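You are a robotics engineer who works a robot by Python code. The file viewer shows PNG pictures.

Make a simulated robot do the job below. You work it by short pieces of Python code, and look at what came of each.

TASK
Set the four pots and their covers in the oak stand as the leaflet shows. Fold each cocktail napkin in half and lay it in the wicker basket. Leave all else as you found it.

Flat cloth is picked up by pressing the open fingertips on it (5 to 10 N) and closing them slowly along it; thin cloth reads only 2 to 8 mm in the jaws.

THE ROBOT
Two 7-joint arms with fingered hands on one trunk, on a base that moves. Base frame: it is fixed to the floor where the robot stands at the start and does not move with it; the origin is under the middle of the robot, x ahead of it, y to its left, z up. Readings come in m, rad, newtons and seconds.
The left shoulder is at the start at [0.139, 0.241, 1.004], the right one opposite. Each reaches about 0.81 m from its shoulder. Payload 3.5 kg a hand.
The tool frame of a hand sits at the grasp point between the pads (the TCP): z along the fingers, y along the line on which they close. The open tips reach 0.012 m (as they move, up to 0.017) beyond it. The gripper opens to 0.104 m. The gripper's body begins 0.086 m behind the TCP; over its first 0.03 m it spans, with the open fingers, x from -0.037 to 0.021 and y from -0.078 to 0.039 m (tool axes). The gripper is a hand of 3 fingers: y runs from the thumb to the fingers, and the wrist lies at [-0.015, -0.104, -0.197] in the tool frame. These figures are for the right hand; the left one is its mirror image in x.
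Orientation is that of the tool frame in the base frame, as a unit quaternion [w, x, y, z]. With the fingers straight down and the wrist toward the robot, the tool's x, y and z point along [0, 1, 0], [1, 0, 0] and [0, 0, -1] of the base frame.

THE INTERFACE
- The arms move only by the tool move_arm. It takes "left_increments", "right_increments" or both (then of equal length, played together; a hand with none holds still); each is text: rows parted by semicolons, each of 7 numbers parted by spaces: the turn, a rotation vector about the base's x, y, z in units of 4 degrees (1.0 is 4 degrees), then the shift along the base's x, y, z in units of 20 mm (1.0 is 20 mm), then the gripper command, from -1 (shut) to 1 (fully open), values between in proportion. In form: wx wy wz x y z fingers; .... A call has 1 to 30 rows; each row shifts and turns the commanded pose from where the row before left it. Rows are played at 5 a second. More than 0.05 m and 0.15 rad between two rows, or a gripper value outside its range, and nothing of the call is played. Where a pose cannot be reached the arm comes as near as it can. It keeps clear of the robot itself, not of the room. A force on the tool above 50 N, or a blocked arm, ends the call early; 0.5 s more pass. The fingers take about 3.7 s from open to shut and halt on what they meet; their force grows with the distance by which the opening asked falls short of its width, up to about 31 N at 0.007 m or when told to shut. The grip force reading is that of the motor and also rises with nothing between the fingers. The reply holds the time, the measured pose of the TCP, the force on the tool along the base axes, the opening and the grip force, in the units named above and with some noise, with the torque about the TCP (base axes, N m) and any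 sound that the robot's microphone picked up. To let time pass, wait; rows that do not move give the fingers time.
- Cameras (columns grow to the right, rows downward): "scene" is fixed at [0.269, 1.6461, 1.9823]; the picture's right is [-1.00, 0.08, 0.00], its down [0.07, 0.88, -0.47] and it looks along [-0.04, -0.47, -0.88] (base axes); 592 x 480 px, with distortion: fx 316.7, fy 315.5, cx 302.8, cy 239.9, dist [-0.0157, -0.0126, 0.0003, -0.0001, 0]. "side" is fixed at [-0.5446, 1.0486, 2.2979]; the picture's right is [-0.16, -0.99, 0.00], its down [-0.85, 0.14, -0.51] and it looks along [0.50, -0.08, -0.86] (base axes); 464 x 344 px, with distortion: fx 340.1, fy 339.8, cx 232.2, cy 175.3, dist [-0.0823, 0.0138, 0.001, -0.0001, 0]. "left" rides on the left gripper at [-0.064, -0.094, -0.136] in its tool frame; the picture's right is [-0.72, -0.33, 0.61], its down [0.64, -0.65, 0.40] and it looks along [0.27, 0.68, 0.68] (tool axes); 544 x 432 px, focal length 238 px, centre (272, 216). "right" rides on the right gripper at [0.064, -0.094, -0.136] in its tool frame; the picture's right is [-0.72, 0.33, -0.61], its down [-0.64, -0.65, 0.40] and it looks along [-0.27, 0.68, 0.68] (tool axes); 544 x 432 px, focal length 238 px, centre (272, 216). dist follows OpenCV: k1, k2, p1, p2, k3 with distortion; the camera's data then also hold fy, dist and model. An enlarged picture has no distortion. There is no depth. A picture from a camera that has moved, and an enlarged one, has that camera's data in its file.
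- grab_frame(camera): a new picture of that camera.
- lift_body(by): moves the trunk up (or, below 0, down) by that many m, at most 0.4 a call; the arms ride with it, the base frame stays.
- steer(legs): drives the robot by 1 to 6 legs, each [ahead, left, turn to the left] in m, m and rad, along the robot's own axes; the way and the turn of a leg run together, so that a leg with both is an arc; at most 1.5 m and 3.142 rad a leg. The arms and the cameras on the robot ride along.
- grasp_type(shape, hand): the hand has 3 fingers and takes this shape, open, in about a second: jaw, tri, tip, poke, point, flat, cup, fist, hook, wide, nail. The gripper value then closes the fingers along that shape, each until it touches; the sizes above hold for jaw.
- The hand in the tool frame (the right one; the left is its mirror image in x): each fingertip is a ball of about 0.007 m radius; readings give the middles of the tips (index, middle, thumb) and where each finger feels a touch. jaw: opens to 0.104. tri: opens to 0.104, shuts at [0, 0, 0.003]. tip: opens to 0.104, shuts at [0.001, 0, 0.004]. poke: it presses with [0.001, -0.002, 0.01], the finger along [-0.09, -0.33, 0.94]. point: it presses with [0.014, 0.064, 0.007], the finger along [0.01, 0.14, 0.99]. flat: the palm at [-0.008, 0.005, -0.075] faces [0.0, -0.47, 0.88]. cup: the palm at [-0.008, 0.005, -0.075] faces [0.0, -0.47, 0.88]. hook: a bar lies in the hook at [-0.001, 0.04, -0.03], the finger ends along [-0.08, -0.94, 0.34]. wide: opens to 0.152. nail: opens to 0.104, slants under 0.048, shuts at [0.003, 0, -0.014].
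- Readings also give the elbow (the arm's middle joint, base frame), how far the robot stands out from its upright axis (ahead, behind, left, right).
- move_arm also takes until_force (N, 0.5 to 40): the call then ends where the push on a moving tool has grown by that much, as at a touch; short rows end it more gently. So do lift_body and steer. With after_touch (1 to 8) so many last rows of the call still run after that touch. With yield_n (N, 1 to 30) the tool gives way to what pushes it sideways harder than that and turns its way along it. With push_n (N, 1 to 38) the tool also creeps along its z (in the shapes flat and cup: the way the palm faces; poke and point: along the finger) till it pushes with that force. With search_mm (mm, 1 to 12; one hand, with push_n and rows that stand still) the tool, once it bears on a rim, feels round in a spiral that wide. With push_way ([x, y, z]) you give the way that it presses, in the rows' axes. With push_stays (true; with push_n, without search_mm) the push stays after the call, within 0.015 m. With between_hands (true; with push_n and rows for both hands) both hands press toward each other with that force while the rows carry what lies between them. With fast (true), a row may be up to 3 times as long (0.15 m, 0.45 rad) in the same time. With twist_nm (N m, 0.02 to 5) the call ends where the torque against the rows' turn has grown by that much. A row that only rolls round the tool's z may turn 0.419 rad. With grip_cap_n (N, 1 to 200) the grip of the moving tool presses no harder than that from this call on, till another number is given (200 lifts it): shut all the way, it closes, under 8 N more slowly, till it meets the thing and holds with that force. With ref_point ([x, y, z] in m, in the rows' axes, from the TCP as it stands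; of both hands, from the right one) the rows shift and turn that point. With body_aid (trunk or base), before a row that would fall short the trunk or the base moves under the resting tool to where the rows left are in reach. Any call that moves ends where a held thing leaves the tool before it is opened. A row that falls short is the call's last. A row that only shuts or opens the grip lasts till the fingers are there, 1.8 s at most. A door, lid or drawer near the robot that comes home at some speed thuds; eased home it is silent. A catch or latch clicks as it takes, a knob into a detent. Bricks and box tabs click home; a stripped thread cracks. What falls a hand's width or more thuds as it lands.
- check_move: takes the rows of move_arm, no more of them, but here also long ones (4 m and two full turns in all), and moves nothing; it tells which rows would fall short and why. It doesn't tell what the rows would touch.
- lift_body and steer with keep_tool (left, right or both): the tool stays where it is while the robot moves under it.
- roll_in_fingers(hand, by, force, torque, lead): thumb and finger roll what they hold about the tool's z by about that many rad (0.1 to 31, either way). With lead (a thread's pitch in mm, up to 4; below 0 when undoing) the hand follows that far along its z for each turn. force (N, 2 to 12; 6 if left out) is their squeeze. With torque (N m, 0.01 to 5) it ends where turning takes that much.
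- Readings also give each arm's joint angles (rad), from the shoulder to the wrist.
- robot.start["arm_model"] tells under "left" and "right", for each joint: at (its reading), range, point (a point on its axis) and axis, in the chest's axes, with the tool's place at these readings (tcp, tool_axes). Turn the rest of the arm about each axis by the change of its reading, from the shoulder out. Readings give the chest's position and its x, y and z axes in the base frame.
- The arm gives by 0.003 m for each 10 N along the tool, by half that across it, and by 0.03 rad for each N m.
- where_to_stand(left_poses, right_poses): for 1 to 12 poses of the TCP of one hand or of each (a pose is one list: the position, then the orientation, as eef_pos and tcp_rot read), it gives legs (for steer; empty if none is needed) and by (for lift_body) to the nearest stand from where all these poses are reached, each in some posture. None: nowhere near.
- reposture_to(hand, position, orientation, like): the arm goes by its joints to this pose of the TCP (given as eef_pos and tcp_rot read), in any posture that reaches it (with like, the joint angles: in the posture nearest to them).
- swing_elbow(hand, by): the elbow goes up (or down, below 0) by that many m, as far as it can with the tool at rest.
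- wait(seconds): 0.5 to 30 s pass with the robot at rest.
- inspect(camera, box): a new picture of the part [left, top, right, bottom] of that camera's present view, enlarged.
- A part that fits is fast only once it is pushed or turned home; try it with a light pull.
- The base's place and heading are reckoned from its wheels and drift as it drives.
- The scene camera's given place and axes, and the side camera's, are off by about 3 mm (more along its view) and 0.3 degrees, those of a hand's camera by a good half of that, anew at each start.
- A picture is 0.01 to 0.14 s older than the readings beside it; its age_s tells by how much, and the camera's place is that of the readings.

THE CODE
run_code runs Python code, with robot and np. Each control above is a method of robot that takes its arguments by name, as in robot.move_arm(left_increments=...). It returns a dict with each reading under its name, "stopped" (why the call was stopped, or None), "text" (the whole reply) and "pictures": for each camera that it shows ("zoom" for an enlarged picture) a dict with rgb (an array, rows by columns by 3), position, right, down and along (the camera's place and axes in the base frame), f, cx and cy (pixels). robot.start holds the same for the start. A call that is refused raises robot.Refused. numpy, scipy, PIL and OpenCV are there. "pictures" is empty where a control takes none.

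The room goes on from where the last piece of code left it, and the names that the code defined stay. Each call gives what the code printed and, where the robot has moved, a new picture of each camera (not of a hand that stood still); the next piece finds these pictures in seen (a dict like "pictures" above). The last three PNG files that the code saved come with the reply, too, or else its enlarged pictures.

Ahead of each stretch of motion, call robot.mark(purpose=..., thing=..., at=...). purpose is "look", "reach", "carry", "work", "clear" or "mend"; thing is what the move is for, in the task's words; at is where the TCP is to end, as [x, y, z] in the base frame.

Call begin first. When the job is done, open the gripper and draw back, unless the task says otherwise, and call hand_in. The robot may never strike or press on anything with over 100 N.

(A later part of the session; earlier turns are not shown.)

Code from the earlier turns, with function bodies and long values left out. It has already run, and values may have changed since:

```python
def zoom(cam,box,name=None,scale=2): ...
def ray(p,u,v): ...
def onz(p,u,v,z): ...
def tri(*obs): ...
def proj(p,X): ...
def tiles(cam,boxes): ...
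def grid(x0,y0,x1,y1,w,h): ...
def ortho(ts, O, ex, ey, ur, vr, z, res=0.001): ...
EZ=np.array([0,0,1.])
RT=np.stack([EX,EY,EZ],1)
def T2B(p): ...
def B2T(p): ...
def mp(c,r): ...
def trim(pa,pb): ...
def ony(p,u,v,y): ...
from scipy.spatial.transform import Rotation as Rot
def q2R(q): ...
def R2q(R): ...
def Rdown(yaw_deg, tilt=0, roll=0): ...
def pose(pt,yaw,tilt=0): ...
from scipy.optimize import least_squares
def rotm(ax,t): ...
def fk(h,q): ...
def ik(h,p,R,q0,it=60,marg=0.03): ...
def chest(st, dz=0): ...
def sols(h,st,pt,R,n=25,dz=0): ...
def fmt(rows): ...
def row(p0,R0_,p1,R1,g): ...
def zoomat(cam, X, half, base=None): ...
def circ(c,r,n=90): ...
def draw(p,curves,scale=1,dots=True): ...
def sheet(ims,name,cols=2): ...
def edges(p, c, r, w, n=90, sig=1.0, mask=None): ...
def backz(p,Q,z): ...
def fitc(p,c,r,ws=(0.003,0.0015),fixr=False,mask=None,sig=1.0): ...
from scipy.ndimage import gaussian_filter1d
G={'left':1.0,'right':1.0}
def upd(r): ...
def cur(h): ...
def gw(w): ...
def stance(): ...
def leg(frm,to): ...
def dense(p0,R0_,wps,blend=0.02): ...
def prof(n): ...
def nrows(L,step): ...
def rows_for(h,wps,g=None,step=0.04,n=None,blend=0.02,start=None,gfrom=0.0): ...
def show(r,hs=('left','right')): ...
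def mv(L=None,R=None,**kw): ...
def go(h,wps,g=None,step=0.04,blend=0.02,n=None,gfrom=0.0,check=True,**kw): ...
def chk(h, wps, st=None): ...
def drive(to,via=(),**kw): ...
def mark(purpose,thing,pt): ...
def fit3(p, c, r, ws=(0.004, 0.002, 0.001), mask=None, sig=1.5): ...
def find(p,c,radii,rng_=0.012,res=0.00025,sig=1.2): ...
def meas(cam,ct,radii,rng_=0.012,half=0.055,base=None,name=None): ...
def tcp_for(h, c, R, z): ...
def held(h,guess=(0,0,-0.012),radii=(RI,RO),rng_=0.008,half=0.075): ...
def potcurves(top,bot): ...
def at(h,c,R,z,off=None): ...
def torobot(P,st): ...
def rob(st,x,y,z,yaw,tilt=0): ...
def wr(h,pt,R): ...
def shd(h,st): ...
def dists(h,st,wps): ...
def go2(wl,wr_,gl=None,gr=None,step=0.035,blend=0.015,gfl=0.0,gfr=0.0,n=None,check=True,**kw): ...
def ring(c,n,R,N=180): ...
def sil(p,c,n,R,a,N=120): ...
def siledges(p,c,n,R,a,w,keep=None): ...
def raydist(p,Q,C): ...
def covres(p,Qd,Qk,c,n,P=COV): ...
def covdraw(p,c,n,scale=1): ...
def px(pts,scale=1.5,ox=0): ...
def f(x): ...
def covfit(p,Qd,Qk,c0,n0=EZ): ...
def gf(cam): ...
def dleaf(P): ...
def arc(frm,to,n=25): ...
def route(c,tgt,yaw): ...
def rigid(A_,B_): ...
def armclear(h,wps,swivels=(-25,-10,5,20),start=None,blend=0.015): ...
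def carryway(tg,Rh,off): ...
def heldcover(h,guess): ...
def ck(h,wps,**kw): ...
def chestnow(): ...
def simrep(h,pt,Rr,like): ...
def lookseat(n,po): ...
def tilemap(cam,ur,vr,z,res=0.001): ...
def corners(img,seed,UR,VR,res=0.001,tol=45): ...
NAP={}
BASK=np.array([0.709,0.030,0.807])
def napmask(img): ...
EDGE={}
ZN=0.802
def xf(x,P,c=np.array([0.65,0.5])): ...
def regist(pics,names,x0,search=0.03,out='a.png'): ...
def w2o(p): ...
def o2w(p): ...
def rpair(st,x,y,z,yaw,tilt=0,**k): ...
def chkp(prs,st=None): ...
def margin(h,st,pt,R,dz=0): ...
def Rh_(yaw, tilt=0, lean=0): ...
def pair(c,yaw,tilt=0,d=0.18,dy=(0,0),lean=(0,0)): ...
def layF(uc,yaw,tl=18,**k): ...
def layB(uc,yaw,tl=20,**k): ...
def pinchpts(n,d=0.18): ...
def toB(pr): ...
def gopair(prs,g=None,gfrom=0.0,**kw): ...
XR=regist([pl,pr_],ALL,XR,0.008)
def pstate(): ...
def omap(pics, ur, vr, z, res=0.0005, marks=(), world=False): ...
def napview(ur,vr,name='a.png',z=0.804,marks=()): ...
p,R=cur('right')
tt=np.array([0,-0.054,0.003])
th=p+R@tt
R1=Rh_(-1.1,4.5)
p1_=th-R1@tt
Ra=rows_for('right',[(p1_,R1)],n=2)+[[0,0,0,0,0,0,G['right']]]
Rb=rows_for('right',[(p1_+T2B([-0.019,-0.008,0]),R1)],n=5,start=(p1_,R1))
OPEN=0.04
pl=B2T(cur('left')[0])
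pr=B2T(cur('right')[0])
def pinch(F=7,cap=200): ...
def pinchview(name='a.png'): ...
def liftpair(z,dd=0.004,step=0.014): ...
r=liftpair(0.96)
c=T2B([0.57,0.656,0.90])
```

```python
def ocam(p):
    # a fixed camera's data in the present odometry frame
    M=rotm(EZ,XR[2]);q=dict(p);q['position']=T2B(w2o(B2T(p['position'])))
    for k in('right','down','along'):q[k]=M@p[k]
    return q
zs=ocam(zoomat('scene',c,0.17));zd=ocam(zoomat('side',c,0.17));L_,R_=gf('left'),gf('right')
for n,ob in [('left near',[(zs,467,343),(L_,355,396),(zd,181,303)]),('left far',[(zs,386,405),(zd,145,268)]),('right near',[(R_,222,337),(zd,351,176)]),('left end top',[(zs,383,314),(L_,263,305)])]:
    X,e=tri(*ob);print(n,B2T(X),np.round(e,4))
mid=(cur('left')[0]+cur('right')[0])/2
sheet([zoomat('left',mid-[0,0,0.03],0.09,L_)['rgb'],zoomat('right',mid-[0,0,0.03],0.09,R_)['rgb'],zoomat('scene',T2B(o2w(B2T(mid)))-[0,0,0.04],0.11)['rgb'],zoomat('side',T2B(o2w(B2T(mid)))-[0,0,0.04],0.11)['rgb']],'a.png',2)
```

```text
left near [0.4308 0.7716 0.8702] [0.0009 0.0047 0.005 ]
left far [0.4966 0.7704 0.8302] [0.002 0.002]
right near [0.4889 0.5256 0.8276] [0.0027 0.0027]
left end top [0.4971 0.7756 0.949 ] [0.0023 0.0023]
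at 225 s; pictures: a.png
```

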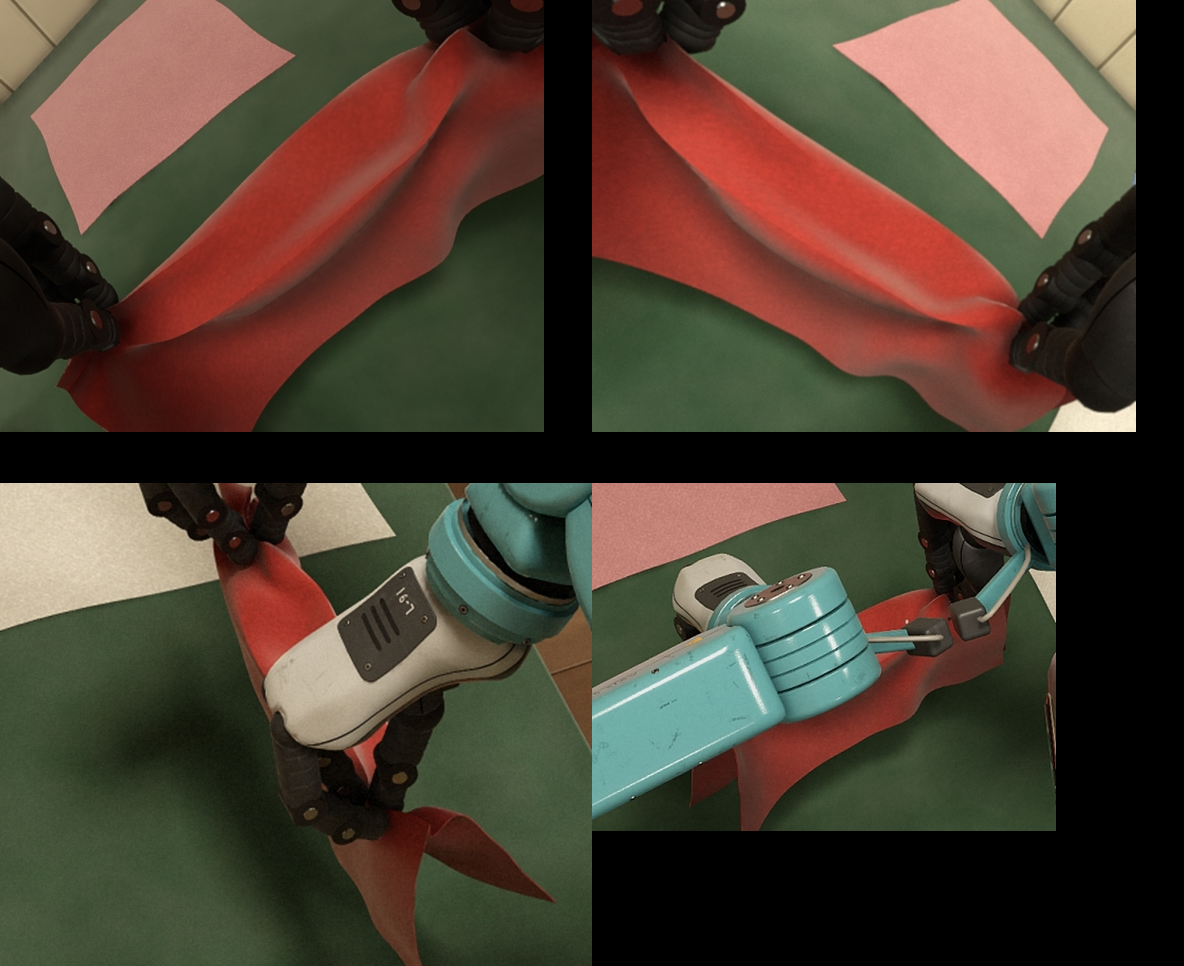

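```python
c0,y0,d0=pstate();print(c0,y0,d0)
UC=0.703
def laypath(d,z0=0.807,ve=0.095,yaw=-89.5,tl=20,uc=None):
    k=dict(dy=(4,10),lean=(14,14),d=d);uc=uc or UC
    return [pair([uc,ve+0.04,z0+0.19],yaw,0,**k),pair([uc,ve+0.01,z0+0.133],yaw,0,**k),pair([uc,ve-0.035,z0+0.108],yaw,-tl*0.3,**k),pair([uc,ve-0.085,z0+0.068],yaw,-tl*0.65,**k),pair([uc,ve-0.122,z0+0.025],yaw,-tl,**k)]
w=laypath(d0)
for st in [(0.152,0.27,-20),(0.152,0.25,-20),(0.14,0.25,-22),(0.14,0.28,-18),(0.15,0.23,-18),(0.15,0.30,-27)]:
    pre=[rpair(st,0.52,0.03,0.99,-30,dy=(2,5),lean=(7,7),d=d0)]
    print(st,[round(float(margin('left',st,*x[0])),2) for x in w],[round(float(margin('right',st,*x[1])),2) for x in w],chkp(pre+w,st))
```

```text
[0.5109 0.6627 0.9565] -1.587205113843887 0.1645744208557332
(0.152, 0.27, -20) [0.63, 0.66, 0.46, 0.2, -0.06] [0.2, 0.28, 0.45, 0.65, 0.7] every row is in reach
(0.152, 0.25, -20) [0.68, 0.72, 0.54, 0.28, 0.04] [0.15, 0.22, 0.41, 0.6, 0.7] every row is in reach
(0.14, 0.25, -22) [0.67, 0.71, 0.54, 0.29, 0.05] [0.1, 0.18, 0.36, 0.56, 0.73] every row is in reach
(0.14, 0.28, -18) [0.5, 0.52, 0.32, 0.05, -0.2] [0.24, 0.32, 0.5, 0.69, 0.71] left hand would fall short: row 6 (row 6: joint 2 at its end (1 is at the shoulder); short by 0.032 m and 0.087 rad; no clear posture reaches the last pose from here; it does with the base 0.071 m ahead and -0.
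(0.15, 0.23, -18) [0.67, 0.72, 0.54, 0.3, 0.06] [0.13, 0.2, 0.39, 0.59, 0.66] every row is in reach
(0.15, 0.3, -27) [0.71, 0.74, 0.54, 0.26, 0.0] [0.15, 0.24, 0.41, 0.58, 0.73] every row is in reach
at 225 s; pictures: scene, side
```

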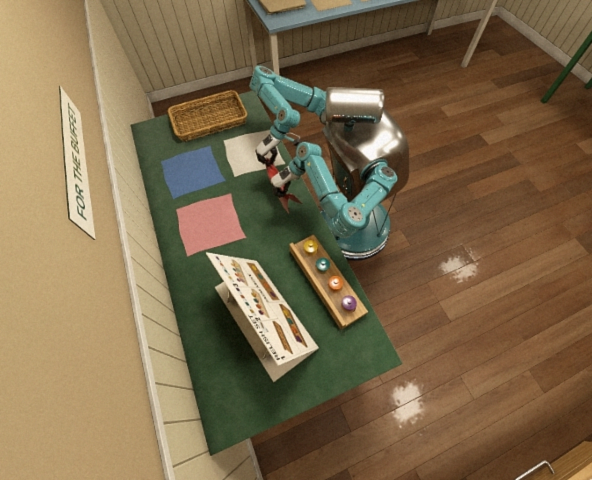

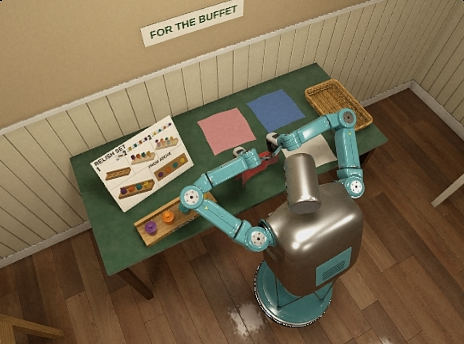

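```python
def K(c,yaw,tilt=0,d=0.18,dy=(0,0),lean=(0,0)): return np.r_[c,yaw,tilt,d,dy,lean].astype(float)
def kp(k): return pair(k[:3],k[3],k[4],k[5],k[6:8],k[8:10])
def pairrows(keys,step=0.025,blend=0.01,g=None,gfrom=0.0,n=None):
    keys=np.array(keys);wt=np.array([1,1,1,0.0065,0.0052,0.5,0.0052,0.0052,0.0052,0.0052])
    def seg(a_,b):
        A_,B_=kp(a_),kp(b)
        return max(max(np.linalg.norm(A_[i][0]-B_[i][0]),0.3*np.linalg.norm(Rot.from_matrix(A_[i][1]@B_[i][1].T).as_rotvec())) for i in(0,1))+1e-5
    s=np.r_[0,np.cumsum([seg(keys[i],keys[i+1]) for i in range(len(keys)-1)])];N=max(20,int(s[-1]/0.001));ss=np.linspace(0,s[-1],N)
    X=np.stack([np.interp(ss,s,keys[:,j]) for j in range(10)],1)
    if len(keys)>2 and blend>0:
        sg=blend/(s[-1]/N);m_=min(N-1,int(4*sg)+1);X=gaussian_filter1d(np.r_[2*X[0]-X[m_:0:-1],X,2*X[-1]-X[-2:-m_-2:-1]],sg,axis=0,mode='nearest')[m_:m_+N];X[-1]=keys[-1]
    n=n or nrows(s[-1],step);out=[]
    for i,h in enumerate(('left','right')):
        pp_,RR=cur(h);p00,R00=kp(keys[0])[i];ep=pp_-T2B(p00);eR=Rot.from_matrix(RR@R00.T).as_rotvec();rows=[]
        for f in prof(n):
            pt,R=kp(np.array([np.interp(f*s[-1],ss,X[:,j]) for j in range(10)]))[i];fade=max(0,1-2*f)
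            p=T2B(pt)+ep*fade;R=Rot.from_rotvec(eR*fade).as_matrix()@R
            rows.append(row(pp_,RR,p,R,G[h] if (g is None or f<gfrom) else g));pp_,RR=p,R
        out.append(rows)
    return out
KC=[None]
def runpair(keys,check=True,mk={},**kw):
    L,R=pairrows([KC[0]]+list(keys),**kw)
    if check:
        t=robot.check_move(left_increments=fmt(L),right_increments=fmt(R))['text']
        if not t.startswith('every row'): print('NOT RUN:',t);return None
    r=mv(L=L,R=R,**mk);KC[0]=np.array(keys[-1]);return r
LS=(0.152,0.245,-20);UC=0.697;KW=dict(dy=(4,12),lean=(20,14))
def relkey(cw,yaw,st_from,st_to,**k):
    # the key that, after driving from st_from (odometry) to st_to (world), lies at cw (world)
    loc=rotm(EZ,-np.radians(st_to[2]))@(np.array(cw)-[st_to[0],st_to[1],0])
    return K(rob(st_from,*loc,0)[0],st_from[2]+yaw-st_to[2],**k)
KC[0]=K(c0,y0,0.9,d0)
k1=relkey([UC,0.125,1.0],-89.5,stance(),LS,d=d0,**KW);print(k1)
mark('carry','red napkin',w2o([UC,-0.025,0.832]))
r=runpair([k1],step=0.028)
```

```text
[  0.5615   0.723    1.     -69.7944   0.       0.1646   4.      12.
  20.      14.    ]
t=228.0 stopped: None
  left T [0.6396 0.7512 1.    ] yaw -65.9 z [ 0.315  0.139 -0.939] F [1.2, 0.1, -0.4] w 0.0 g 31.1 elb [0.41 1.03 1.07] q [ 2.15  0.6  -1.28  1.6   1.56 -1.3  -0.2 ]
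  right T [0.4853 0.6948 0.9994] yaw -57.6 z [ 0.204  0.134 -0.97 ] F [-0.2, -0.2, -1.0] w 0.0 g 30.7 elb [0.36 0.47 1.2 ] q [ 2.67 -0.12 -1.64  1.57  1.81 -1.89  2.64]
  > left joints allow a turn about the tool's z of: [1.396, -0.349]
  > right joints allow a turn about the tool's z of: [0.524, -5.236]
  > stops so far: 1
at 228 s; pictures: scene, right, left, side
```

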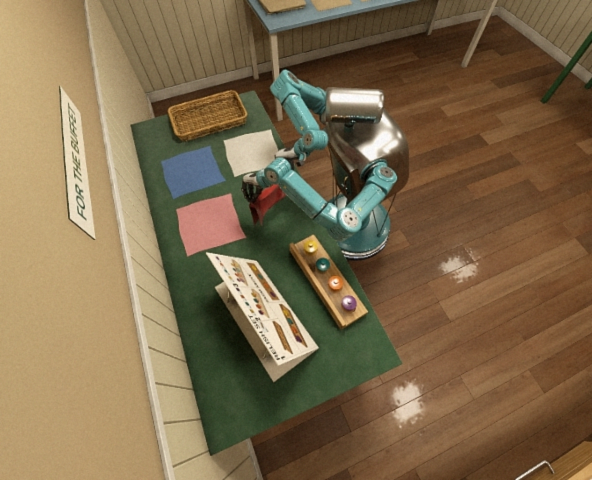

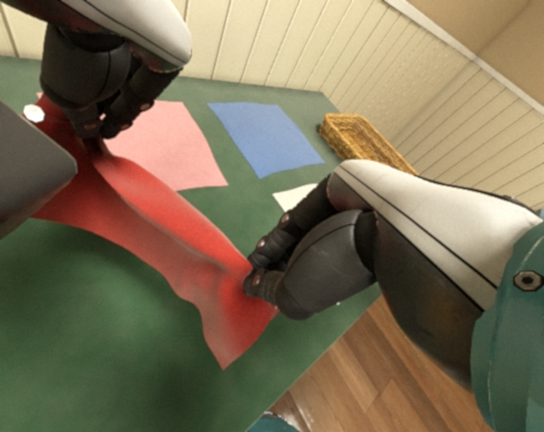

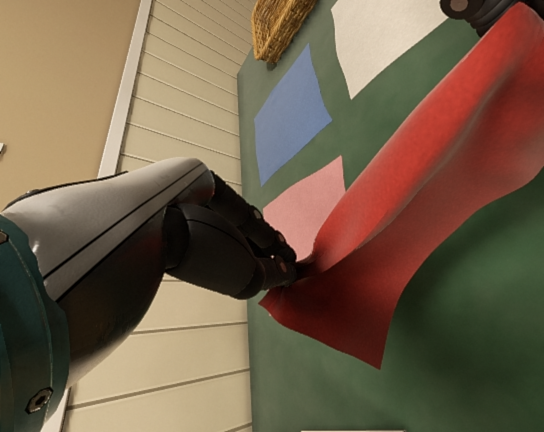

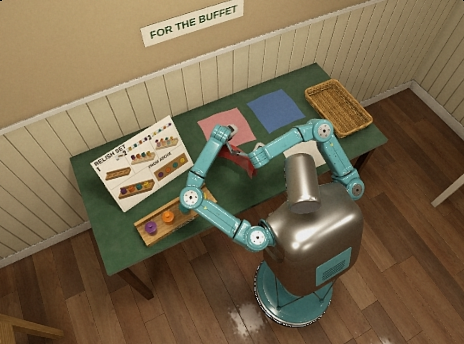

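```python
def driveW(stw,shrink=0.035):
    s=stance();t=w2o([stw[0],stw[1],0]);to=np.array([t[0],t[1],stw[2]+np.degrees(XR[2])]);to=s+(to-s)*(1-shrink)
    r=drive(tuple(to));s1=stance()
    if KC[0] is not None:
        loc=rotm(EZ,-np.radians(s[2]))@(KC[0][:3]-[s[0],s[1],0]);KC[0]=np.r_[rob(s1,*loc,0)[0],KC[0][3]+s1[2]-s[2],KC[0][4:]]
    print('world stance by old registration',o2w(np.r_[s1[:2],0]),s1[2]-np.degrees(XR[2]));return r
r=driveW(LS)
def rrect(c,hu,hv,rc,z,n=25):
    P=[]
    for su,sv,a0 in((1,1,0),(-1,1,90),(-1,-1,180),(1,-1,270)):
        for t in np.radians(np.linspace(a0,a0+90,6)): P.append([c[0]+su*(hu-rc)+rc*np.cos(t),c[1]+sv*(hv-rc)+rc*np.sin(t),z])
    P=np.array(P+[P[0]]);s=np.r_[0,np.cumsum(np.linalg.norm(np.diff(P,axis=0),axis=1))];ss=np.arange(0,s[-1],0.008)
    return np.stack([np.interp(ss,s,P[:,j]) for j in range(3)],1)
RIM=rrect(BASK,0.181,0.1115,0.022,0.852);FLOOR=rrect(BASK,0.164,0.097,0.01,0.807)
def baskcurves(f): return [(np.array([T2B(f(p)) for p in RIM]),(255,0,255)),(np.array([T2B(f(p)) for p in FLOOR]),(0,255,255))]
L_,R_=gf('left'),gf('right')
sheet([draw(L_,baskcurves(w2o),1.3),draw(R_,baskcurves(w2o),1.3),draw(zoomat('scene',T2B(BASK),0.2),baskcurves(lambda p:p),1.16),draw(zoomat('side',T2B(BASK),0.2),baskcurves(lambda p:p),1.4)],'a.png',2)
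```

```text
t=231.1 stopped: None
  left T [0.7126 0.135  1.0003] yaw -86.9 z [ 0.344  0.016 -0.939] F [1.8, -0.5, -0.4] w 0.0 g 31.3 elb [0.6  0.48 1.07] q [ 2.15  0.6  -1.28  1.6   1.56 -1.3  -0.2 ]
  right T [0.5476 0.1378 0.9994] yaw -78.5 z [ 0.238  0.052 -0.97 ] F [-0.3, -0.4, -0.6] w 0.0 g 31.2 elb [ 0.35 -0.03  1.2 ] q [ 2.68 -0.12 -1.64  1.57  1.81 -1.89  2.64]
  > stops so far: 1
stance [  0.0848   0.265  -21.3105] [-0.0051, 0.2782, -0.044] [0.1179, 0.2733, 1.0079] [0.66, 0.24, 0.46, 0.3]
world stance by old registration [0.1505 0.2494 0.    ] -19.815389532282627
at 231 s; pictures: scene, right, left, side, a.png
```

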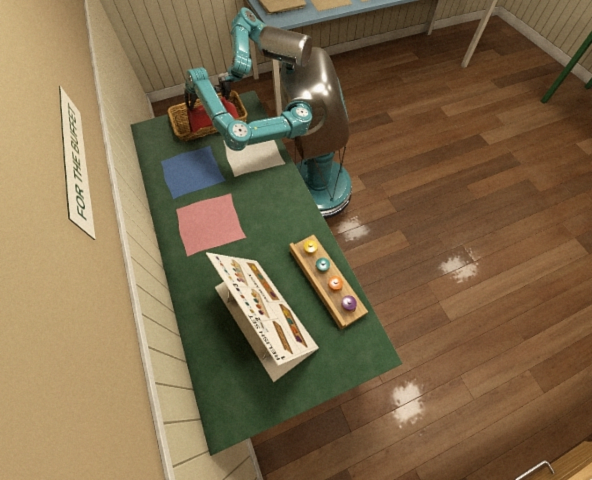

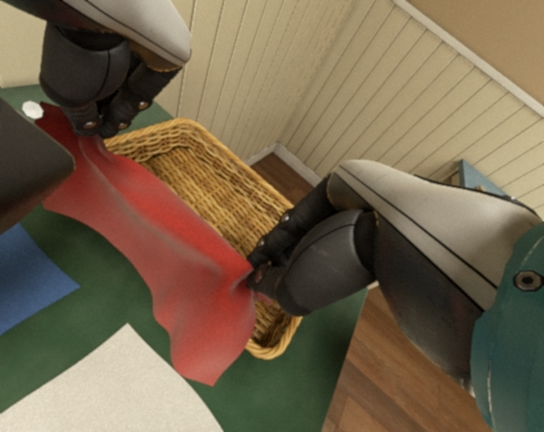

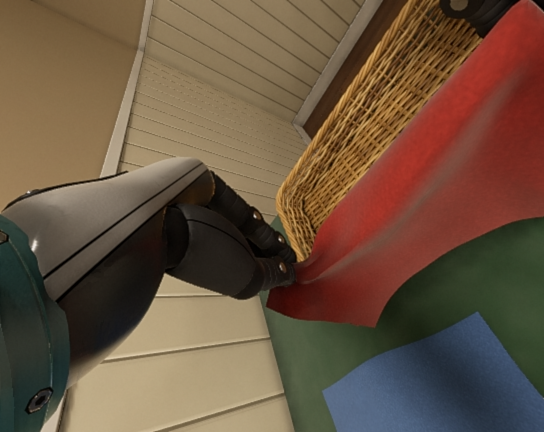

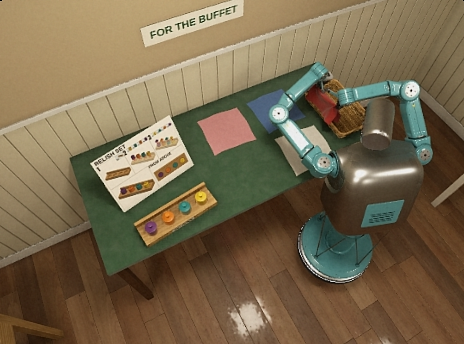

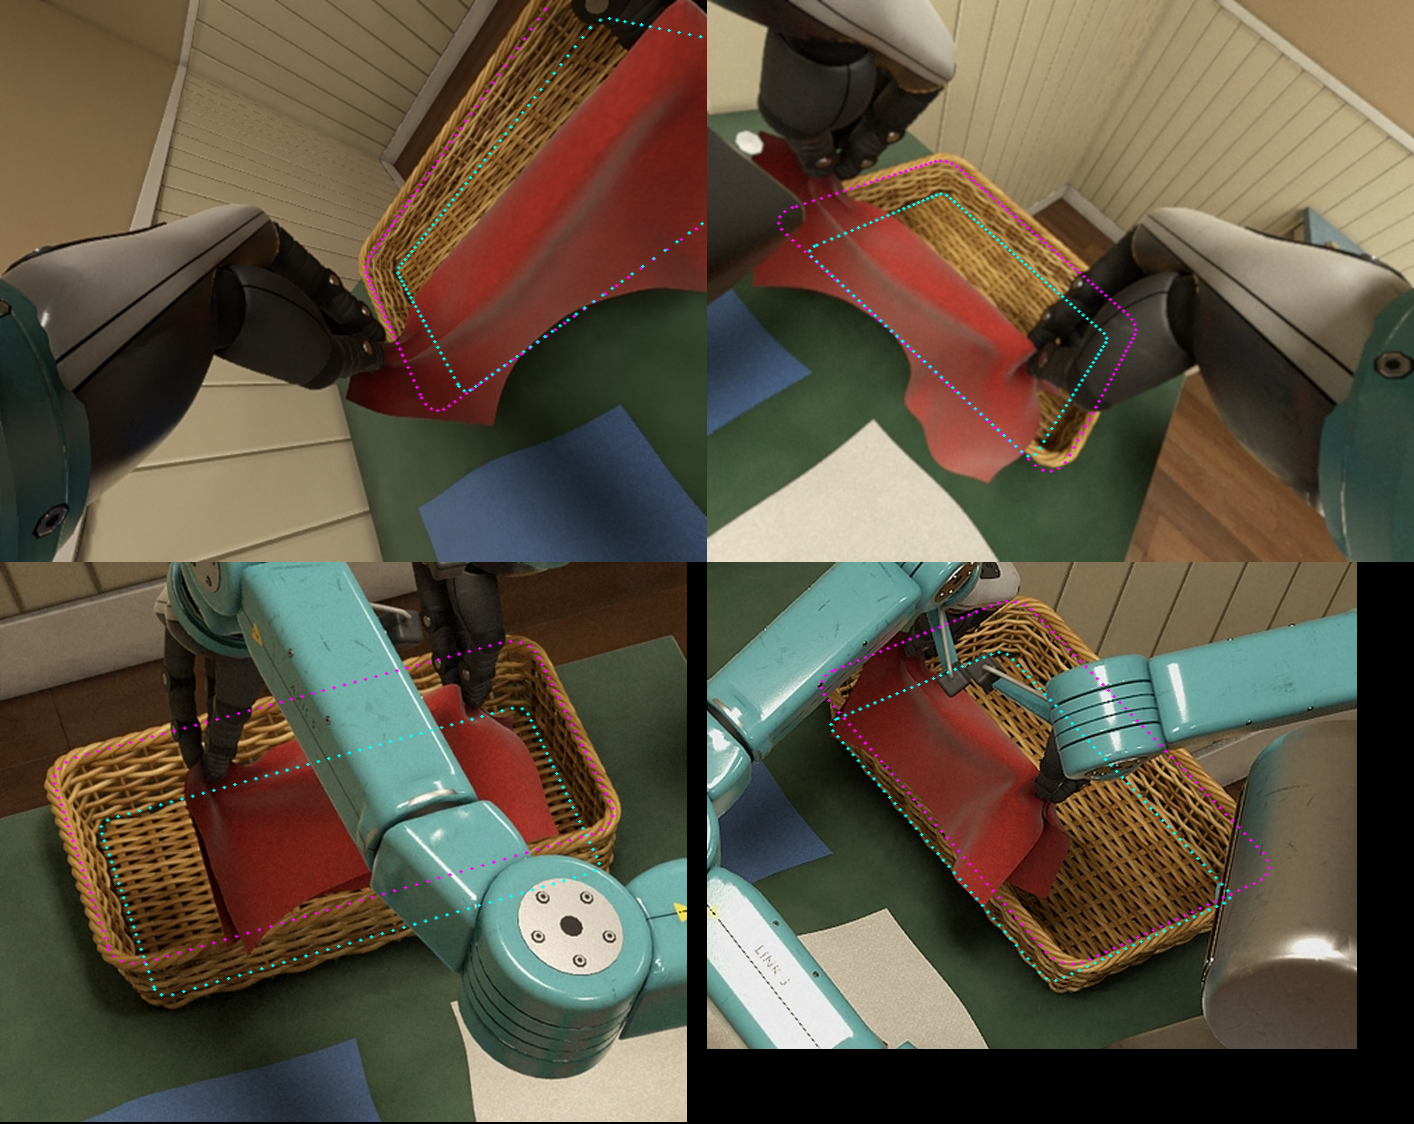

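```python
r=upd(robot.wait(seconds=1.0))
L_,R_=gf('left'),gf('right')
XR=regist([L_,R_],['white','blue'],XR,0.012,'b.png')
print('world stance',o2w(np.r_[stance()[:2],0]),stance()[2]-np.degrees(XR[2]),'pair',o2w(KC[0][:3]),KC[0][3]-np.degrees(XR[2]))
zs=zoomat('scene',T2B(BASK+[0,0.08,0.08]),0.2);zd=zoomat('side',T2B(BASK+[0,0.08,0.08]),0.2)
sheet([draw(L_,baskcurves(w2o),1.3),draw(R_,baskcurves(w2o),1.3),draw(zs,[],1.16),draw(zd,[],1.4)],'a.png',2)
```

```text
reg [-0.0491  0.001 ] rot -3.15 n 28 med res 0.0004
world stance [0.1477 0.2356 0.    ] -18.170888995510253 pair [0.6962 0.1336 1.    ] -87.66516471107995
at 234 s; pictures: scene, side, b.png, a.png
```

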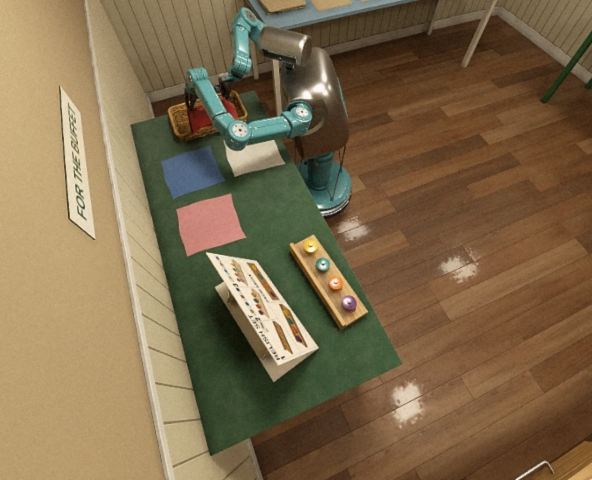

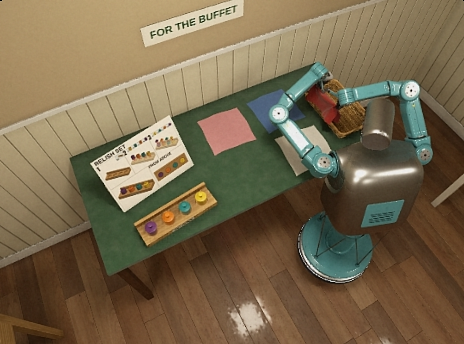

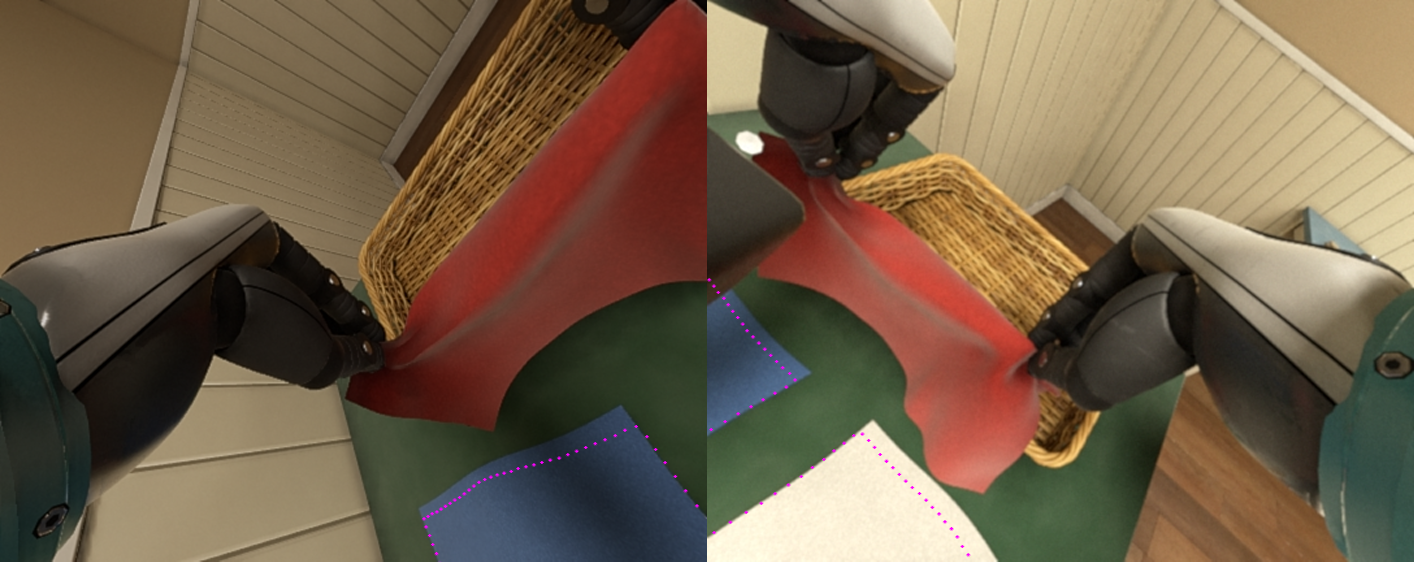

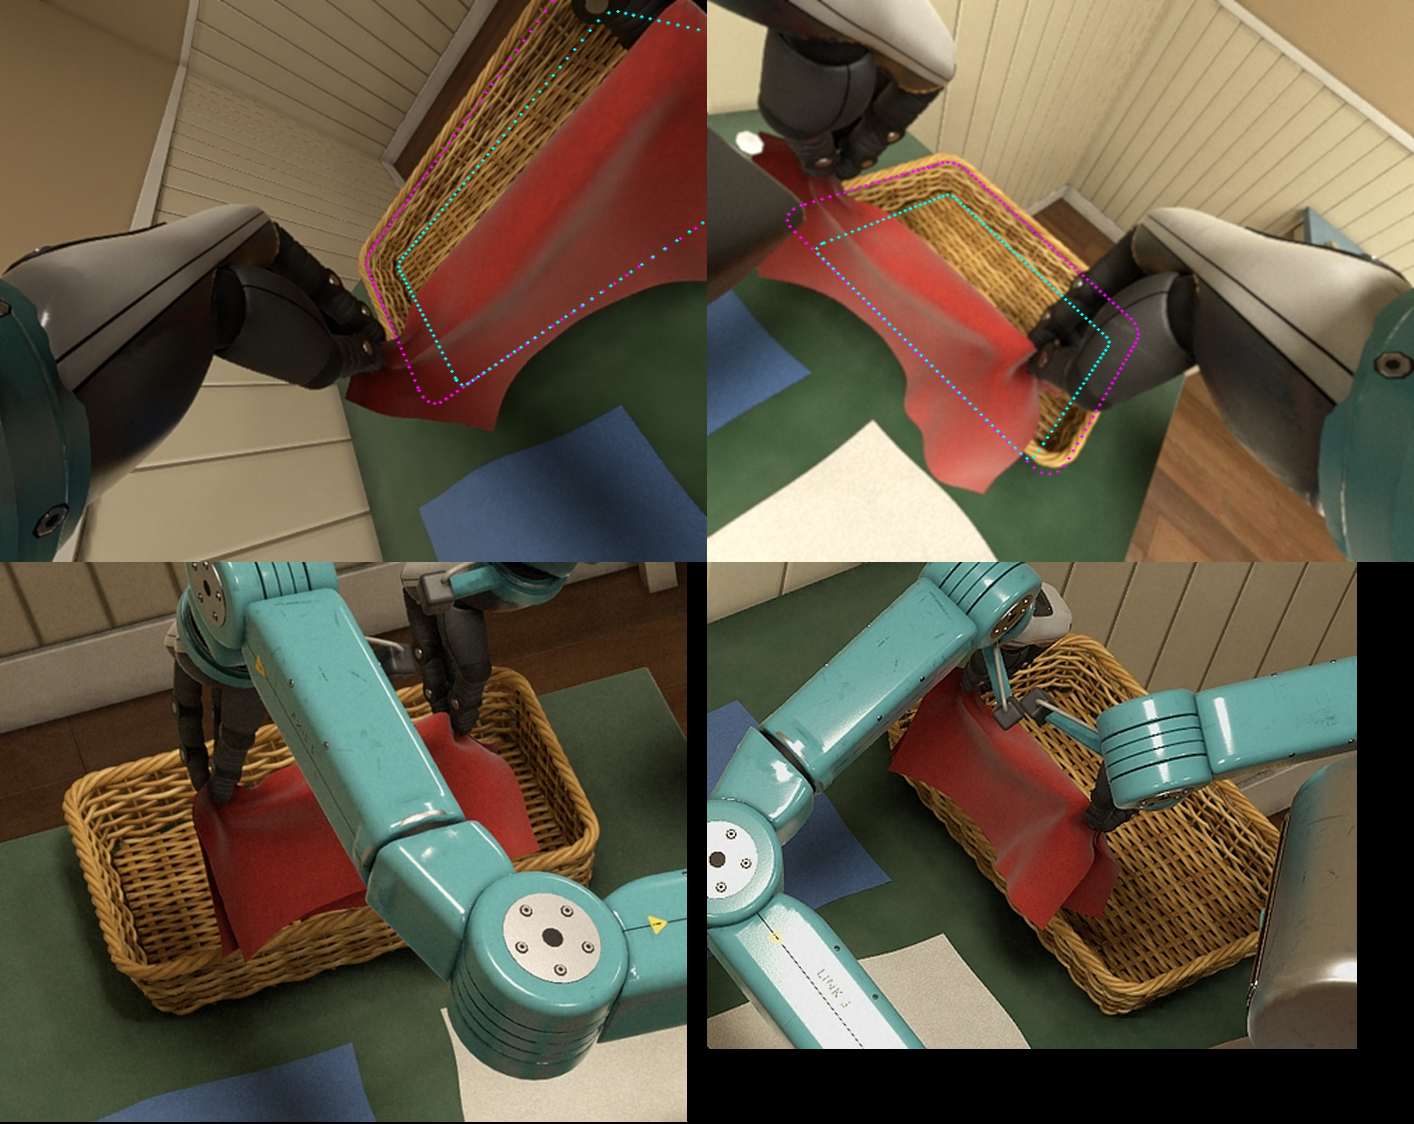

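```python
def bp(p,c,r_,z=ZN,sc=1.3): return B2T(onz(p,(c+0.5)/sc-0.5,(r_+0.5)/sc-0.5,z))
obs=[bp(L_,622,406),bp(L_,420,508),bp(R_,810-707,373),bp(R_,873-707,421)];wp=[NAP['blue'][2],NAP['blue'][1],NAP['blue'][2],NAP['white'][1]]
print(np.array(obs)[:,:2]-np.array(wp))
s=least_squares(lambda x:(xf(x,np.array(wp))-np.array(obs)[:,:2]).ravel(),XR);print(s.x,s.fun.round(4))
XR=regist([L_,R_],['white','blue'],s.x,0.008,None)
print('world stance',o2w(np.r_[stance()[:2],0]),stance()[2]-np.degrees(XR[2]),'pair',o2w(KC[0][:3]),KC[0][3]-np.degrees(XR[2]))
E=np.concatenate([EDGE[n][::8] for n in('white','blue')]);cvn=[(np.c_[xf(XR,E),np.full(len(E),ZN)]@RT.T,(255,255,0))]
sheet([draw(L_,baskcurves(w2o)+cvn,1.5),draw(R_,baskcurves(w2o)+cvn,1.5)],'a.png',2)
```

```text
[[-0.0661 -0.0186]
 [-0.0658 -0.0274]
 [-0.0672 -0.0155]
 [-0.0679 -0.0131]]
[-0.0542 -0.0124 -0.0434] [-0.0006  0.0019 -0.0009 -0.0001  0.0005 -0.0012  0.0009 -0.0005]
reg [-0.0532 -0.0119] rot -2.66 n 84 med res 0.0006
world stance [0.149 0.253 0.   ] -18.659884717076434 pair [0.6966 0.1463 1.    ] -88.15416043264614
at 234 s; pictures: a.png
```

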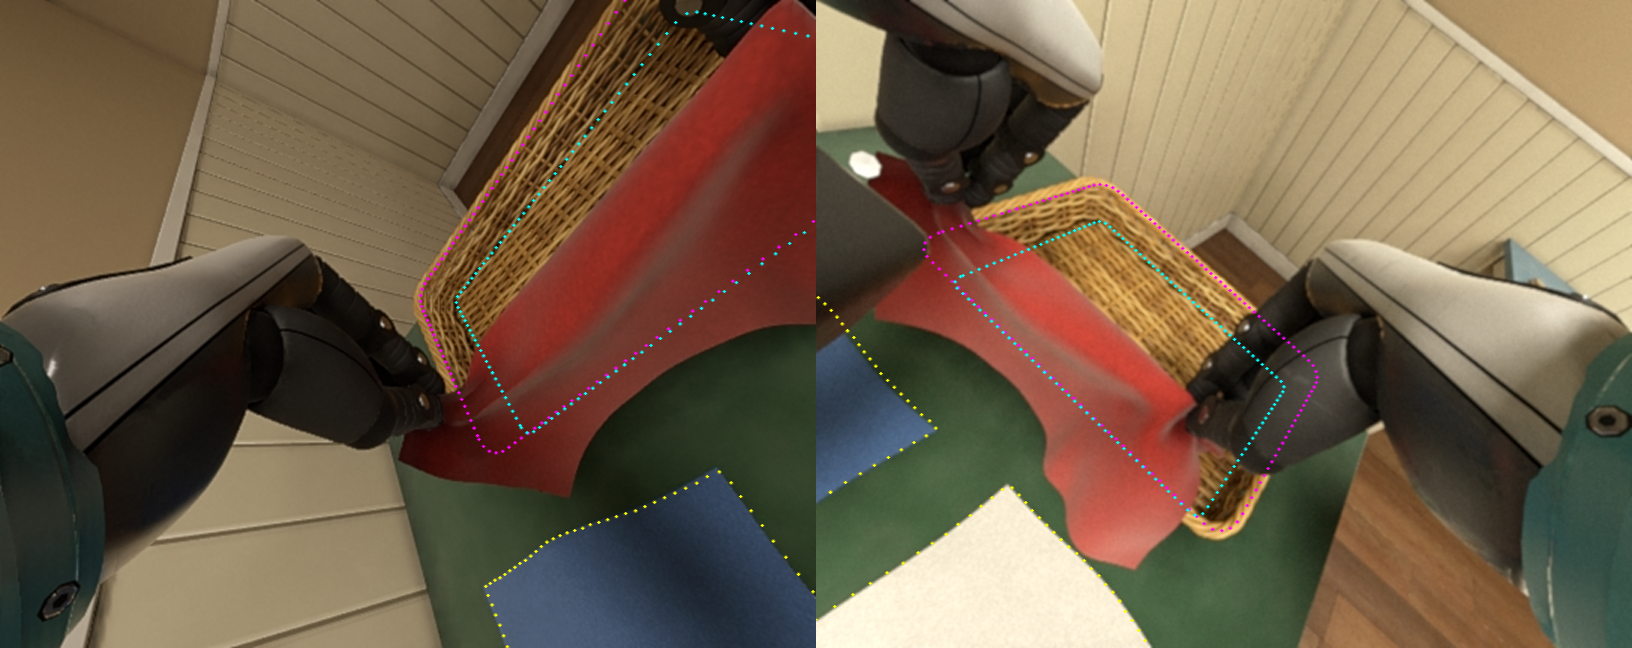

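```python
import inspect as _insp
print(KC[0]); print(XR, d0, UC, LS, KW); print(stance()); print(pstate())
```

```text
[  0.6269   0.1326   1.     -90.8105   0.       0.1646   4.      12.
  20.      14.    ]
[-0.0532 -0.0119 -0.0464] 0.1645744208557332 0.697 (0.152, 0.245, -20) {'dy': (4, 12), 'lean': (20, 14)}
[  0.0849   0.2646 -21.3162]
(array([0.6302, 0.1361, 0.9999]), np.float64(-90.97993053246162), np.float64(0.16501908980478586))
at 234 s; pictures: none, as the robot has not moved
```

```python
pics={c:gf(c) for c in ['scene','side','left','right']}
from PIL import Image
ims=[pics[c]['rgb'] for c in ['scene','side','left','right']]
sheet(ims,'a.png',2)
def laykeys(z0=0.807,ve=0.095,uc=None,yaw=-89.5,d=None,pts=None):
    uc=UC if uc is None else uc; d=d0 if d is None else d
    pts=pts or [(0.01,0.133,0),(-0.035,0.108,-6),(-0.085,0.068,-13),(-0.122,0.025,-20)]
    return [K(w2o([uc,ve+a,z0+b]),yaw+np.degrees(XR[2]),t,d=d,**KW) for a,b,t in pts]
ks=laykeys()
print(np.round(ks,3))
print(chkp([kp(k) for k in ks]))
```

```text
[[  0.625   0.091   0.94  -92.156   0.      0.165   4.     12.     20.
   14.   ]
 [  0.623   0.046   0.915 -92.156  -6.      0.165   4.     12.     20.
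   14.   ]
 [  0.621  -0.004   0.875 -92.156 -13.      0.165   4.     12.     20.
   14.   ]
 [  0.619  -0.041   0.832 -92.156 -20.      0.165   4.     12.     20.
   14.   ]]
every row is in reach
at 234 s; pictures: scene, side, a.png
```

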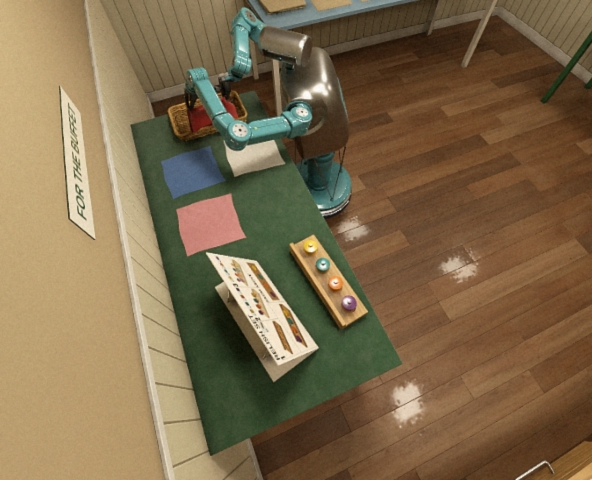

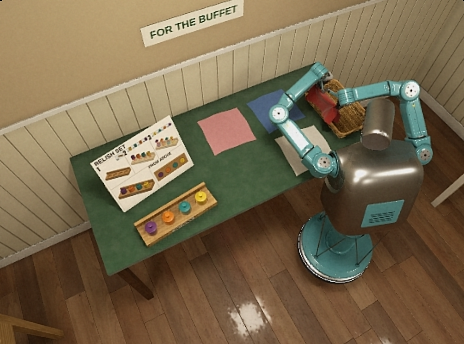

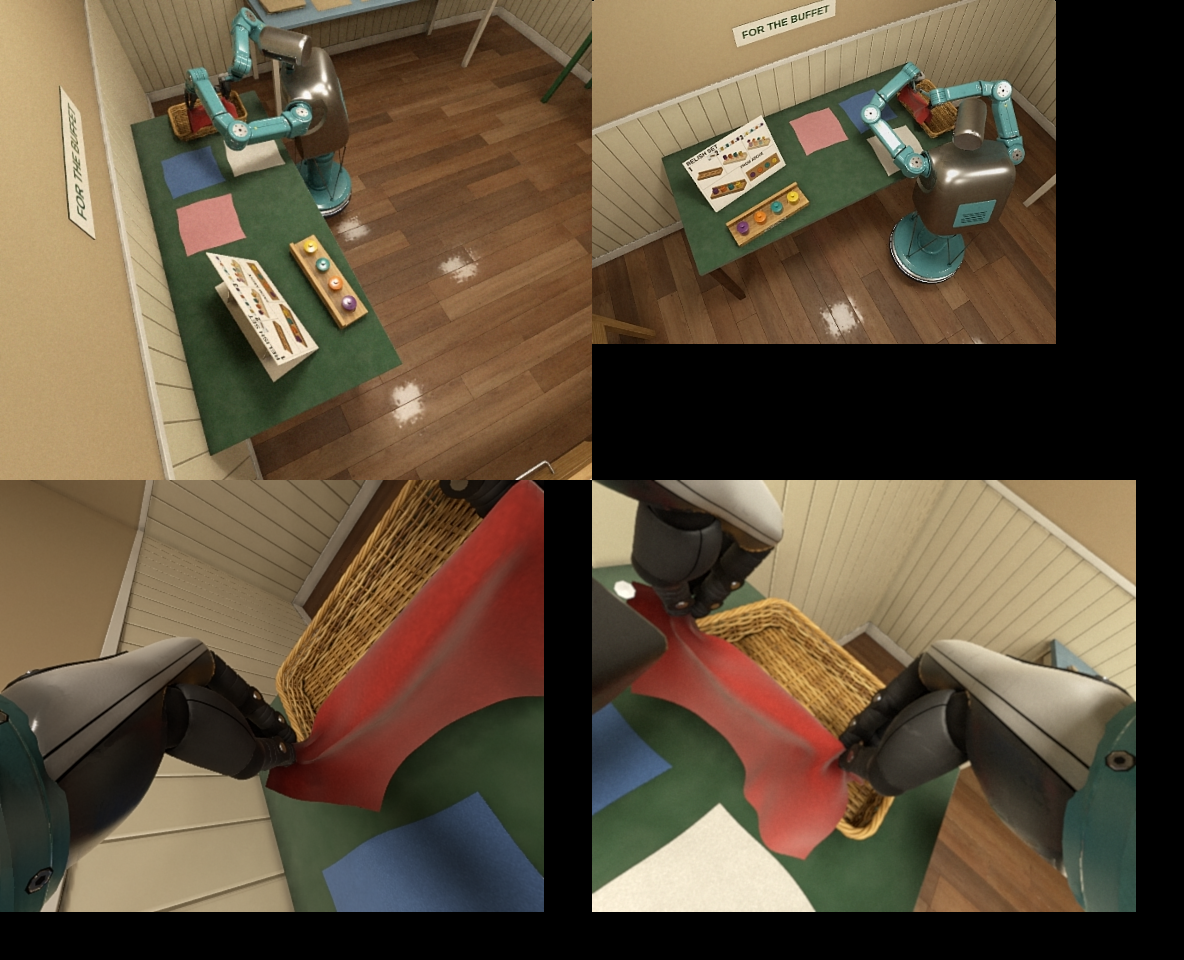

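```python
mark('carry','red cocktail napkin',ks[-1][:3])
r=runpair(ks[:2],step=0.013)
def views(name='a.png',Xw=(0.70,0.04,0.85),half=0.24):
    ims=[]
    Xb=T2B(np.array(Xw))
    for c in ['scene','side']:
        ims.append(zoomat(c,Xb,45))
    return ims
print(pstate())
```

```text
t=236.6 stopped: None
  left T [0.7059 0.0438 0.9149] yaw -86.1 z [ 0.342  0.115 -0.933] F [1.5, -0.4, -0.3] w 0.0 g 30.8 elb [0.6  0.39 1.05] q [ 2.07  0.32 -1.42  1.43  1.39 -1.23 -0.11]
  right T [0.5409 0.0491 0.9149] yaw -79.0 z [ 0.219  0.137 -0.966] F [0.3, -0.2, -1.2] w 0.0 g 31.1 elb [ 0.35 -0.13  1.17] q [ 2.53  0.19 -1.78  1.94  1.68 -1.7   2.74]
  > left joints allow a turn about the tool's z of: [1.047, -0.349]
  > right joints allow a turn about the tool's z of: [0.349, -2.094]
  > stops so far: 1
(array([0.6234, 0.0464, 0.9149]), np.float64(-91.85804893103986), np.float64(0.1650636846795806))
at 237 s; pictures: scene, right, left, side
```

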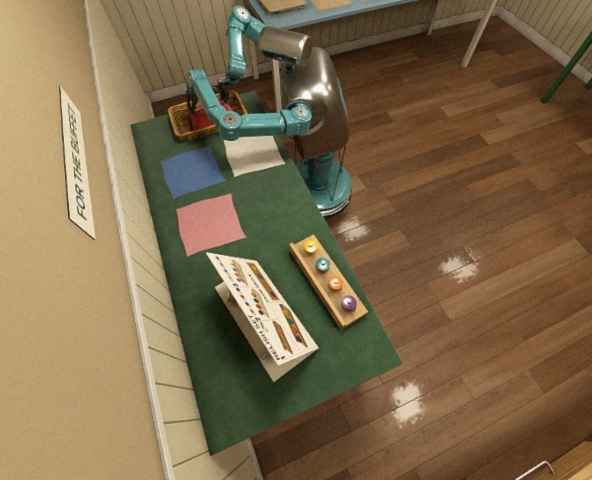

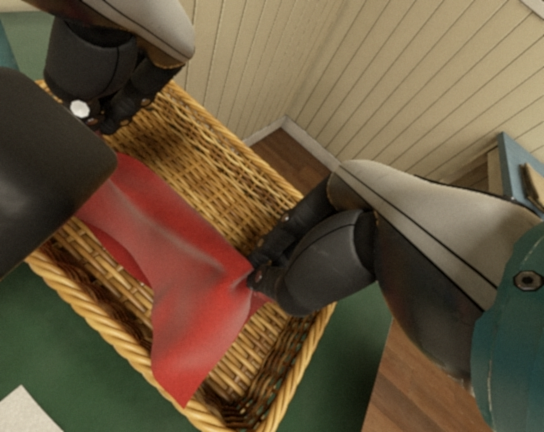

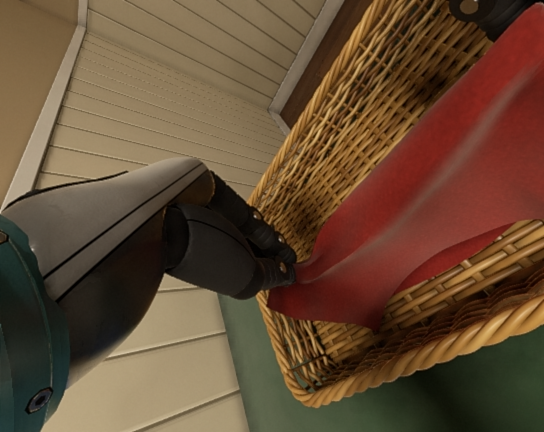

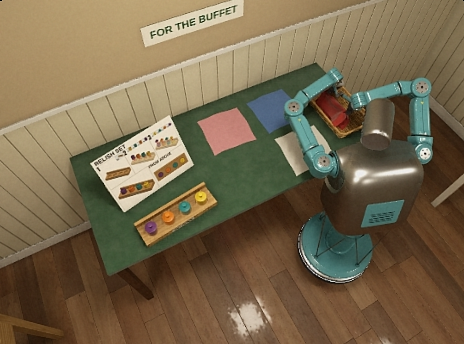

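```python
r=runpair(ks[2:],step=0.013)
print(pstate())
```

```text
t=239.7 stopped: None
  left T [ 0.7011 -0.0436  0.8322] yaw -80.8 z [ 0.312  0.353 -0.882] F [2.2, -1.8, -0.4] w 0.0 g 30.5 elb [0.54 0.25 1.02] q [ 1.99 -0.22 -1.53  0.71  1.33 -1.27 -0.25]
  right T [ 0.5371 -0.0371  0.832 ] yaw -74.8 z [ 0.169  0.378 -0.91 ] F [0.3, 0.1, 0.6] w 0.0 g 26.5 elb [ 0.3  -0.24  1.1 ] q [ 2.34  0.61 -1.9   2.11  1.45 -1.42  2.55]
  > right_touch: [-, [-0.0144, 0.0372, -0.0479], -]
  > left joints allow a turn about the tool's z of: [0.175, -0.349]
  > right joints allow a turn about the tool's z of: [0.349, -1.571]
  > stops so far: 1
(array([ 0.6191, -0.0403,  0.8321]), np.float64(-92.26463910847245), np.float64(0.16408601402922798))
at 240 s; pictures: scene, right, left, side
```

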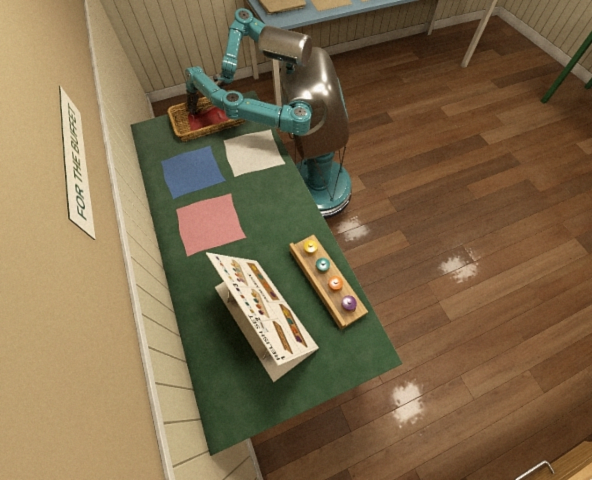

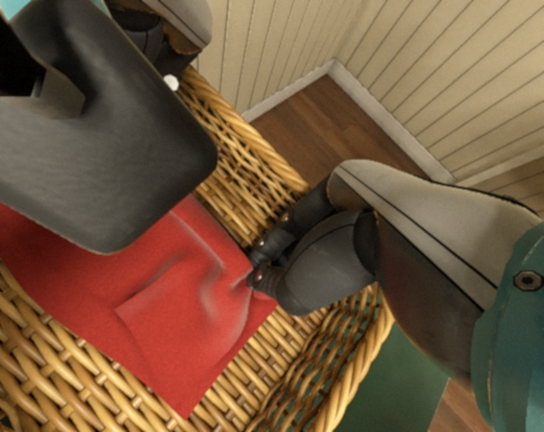

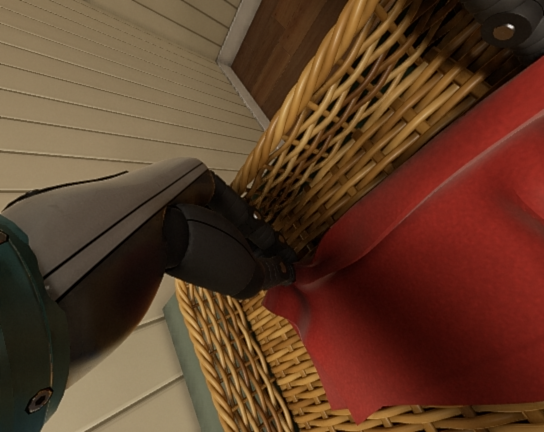

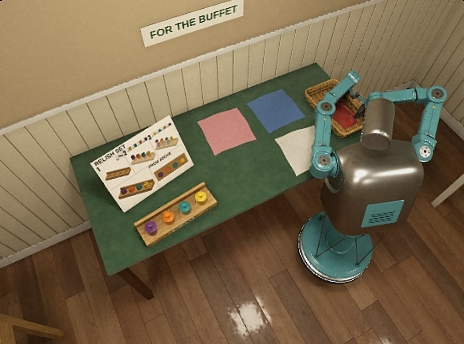

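```python
a=zoom('right',[0,160,320,432],'a.png',3)
b=zoom('left',[224,130,544,432],'b.png',3)
```

```text
at 240 s; pictures: a.png, b.png
```

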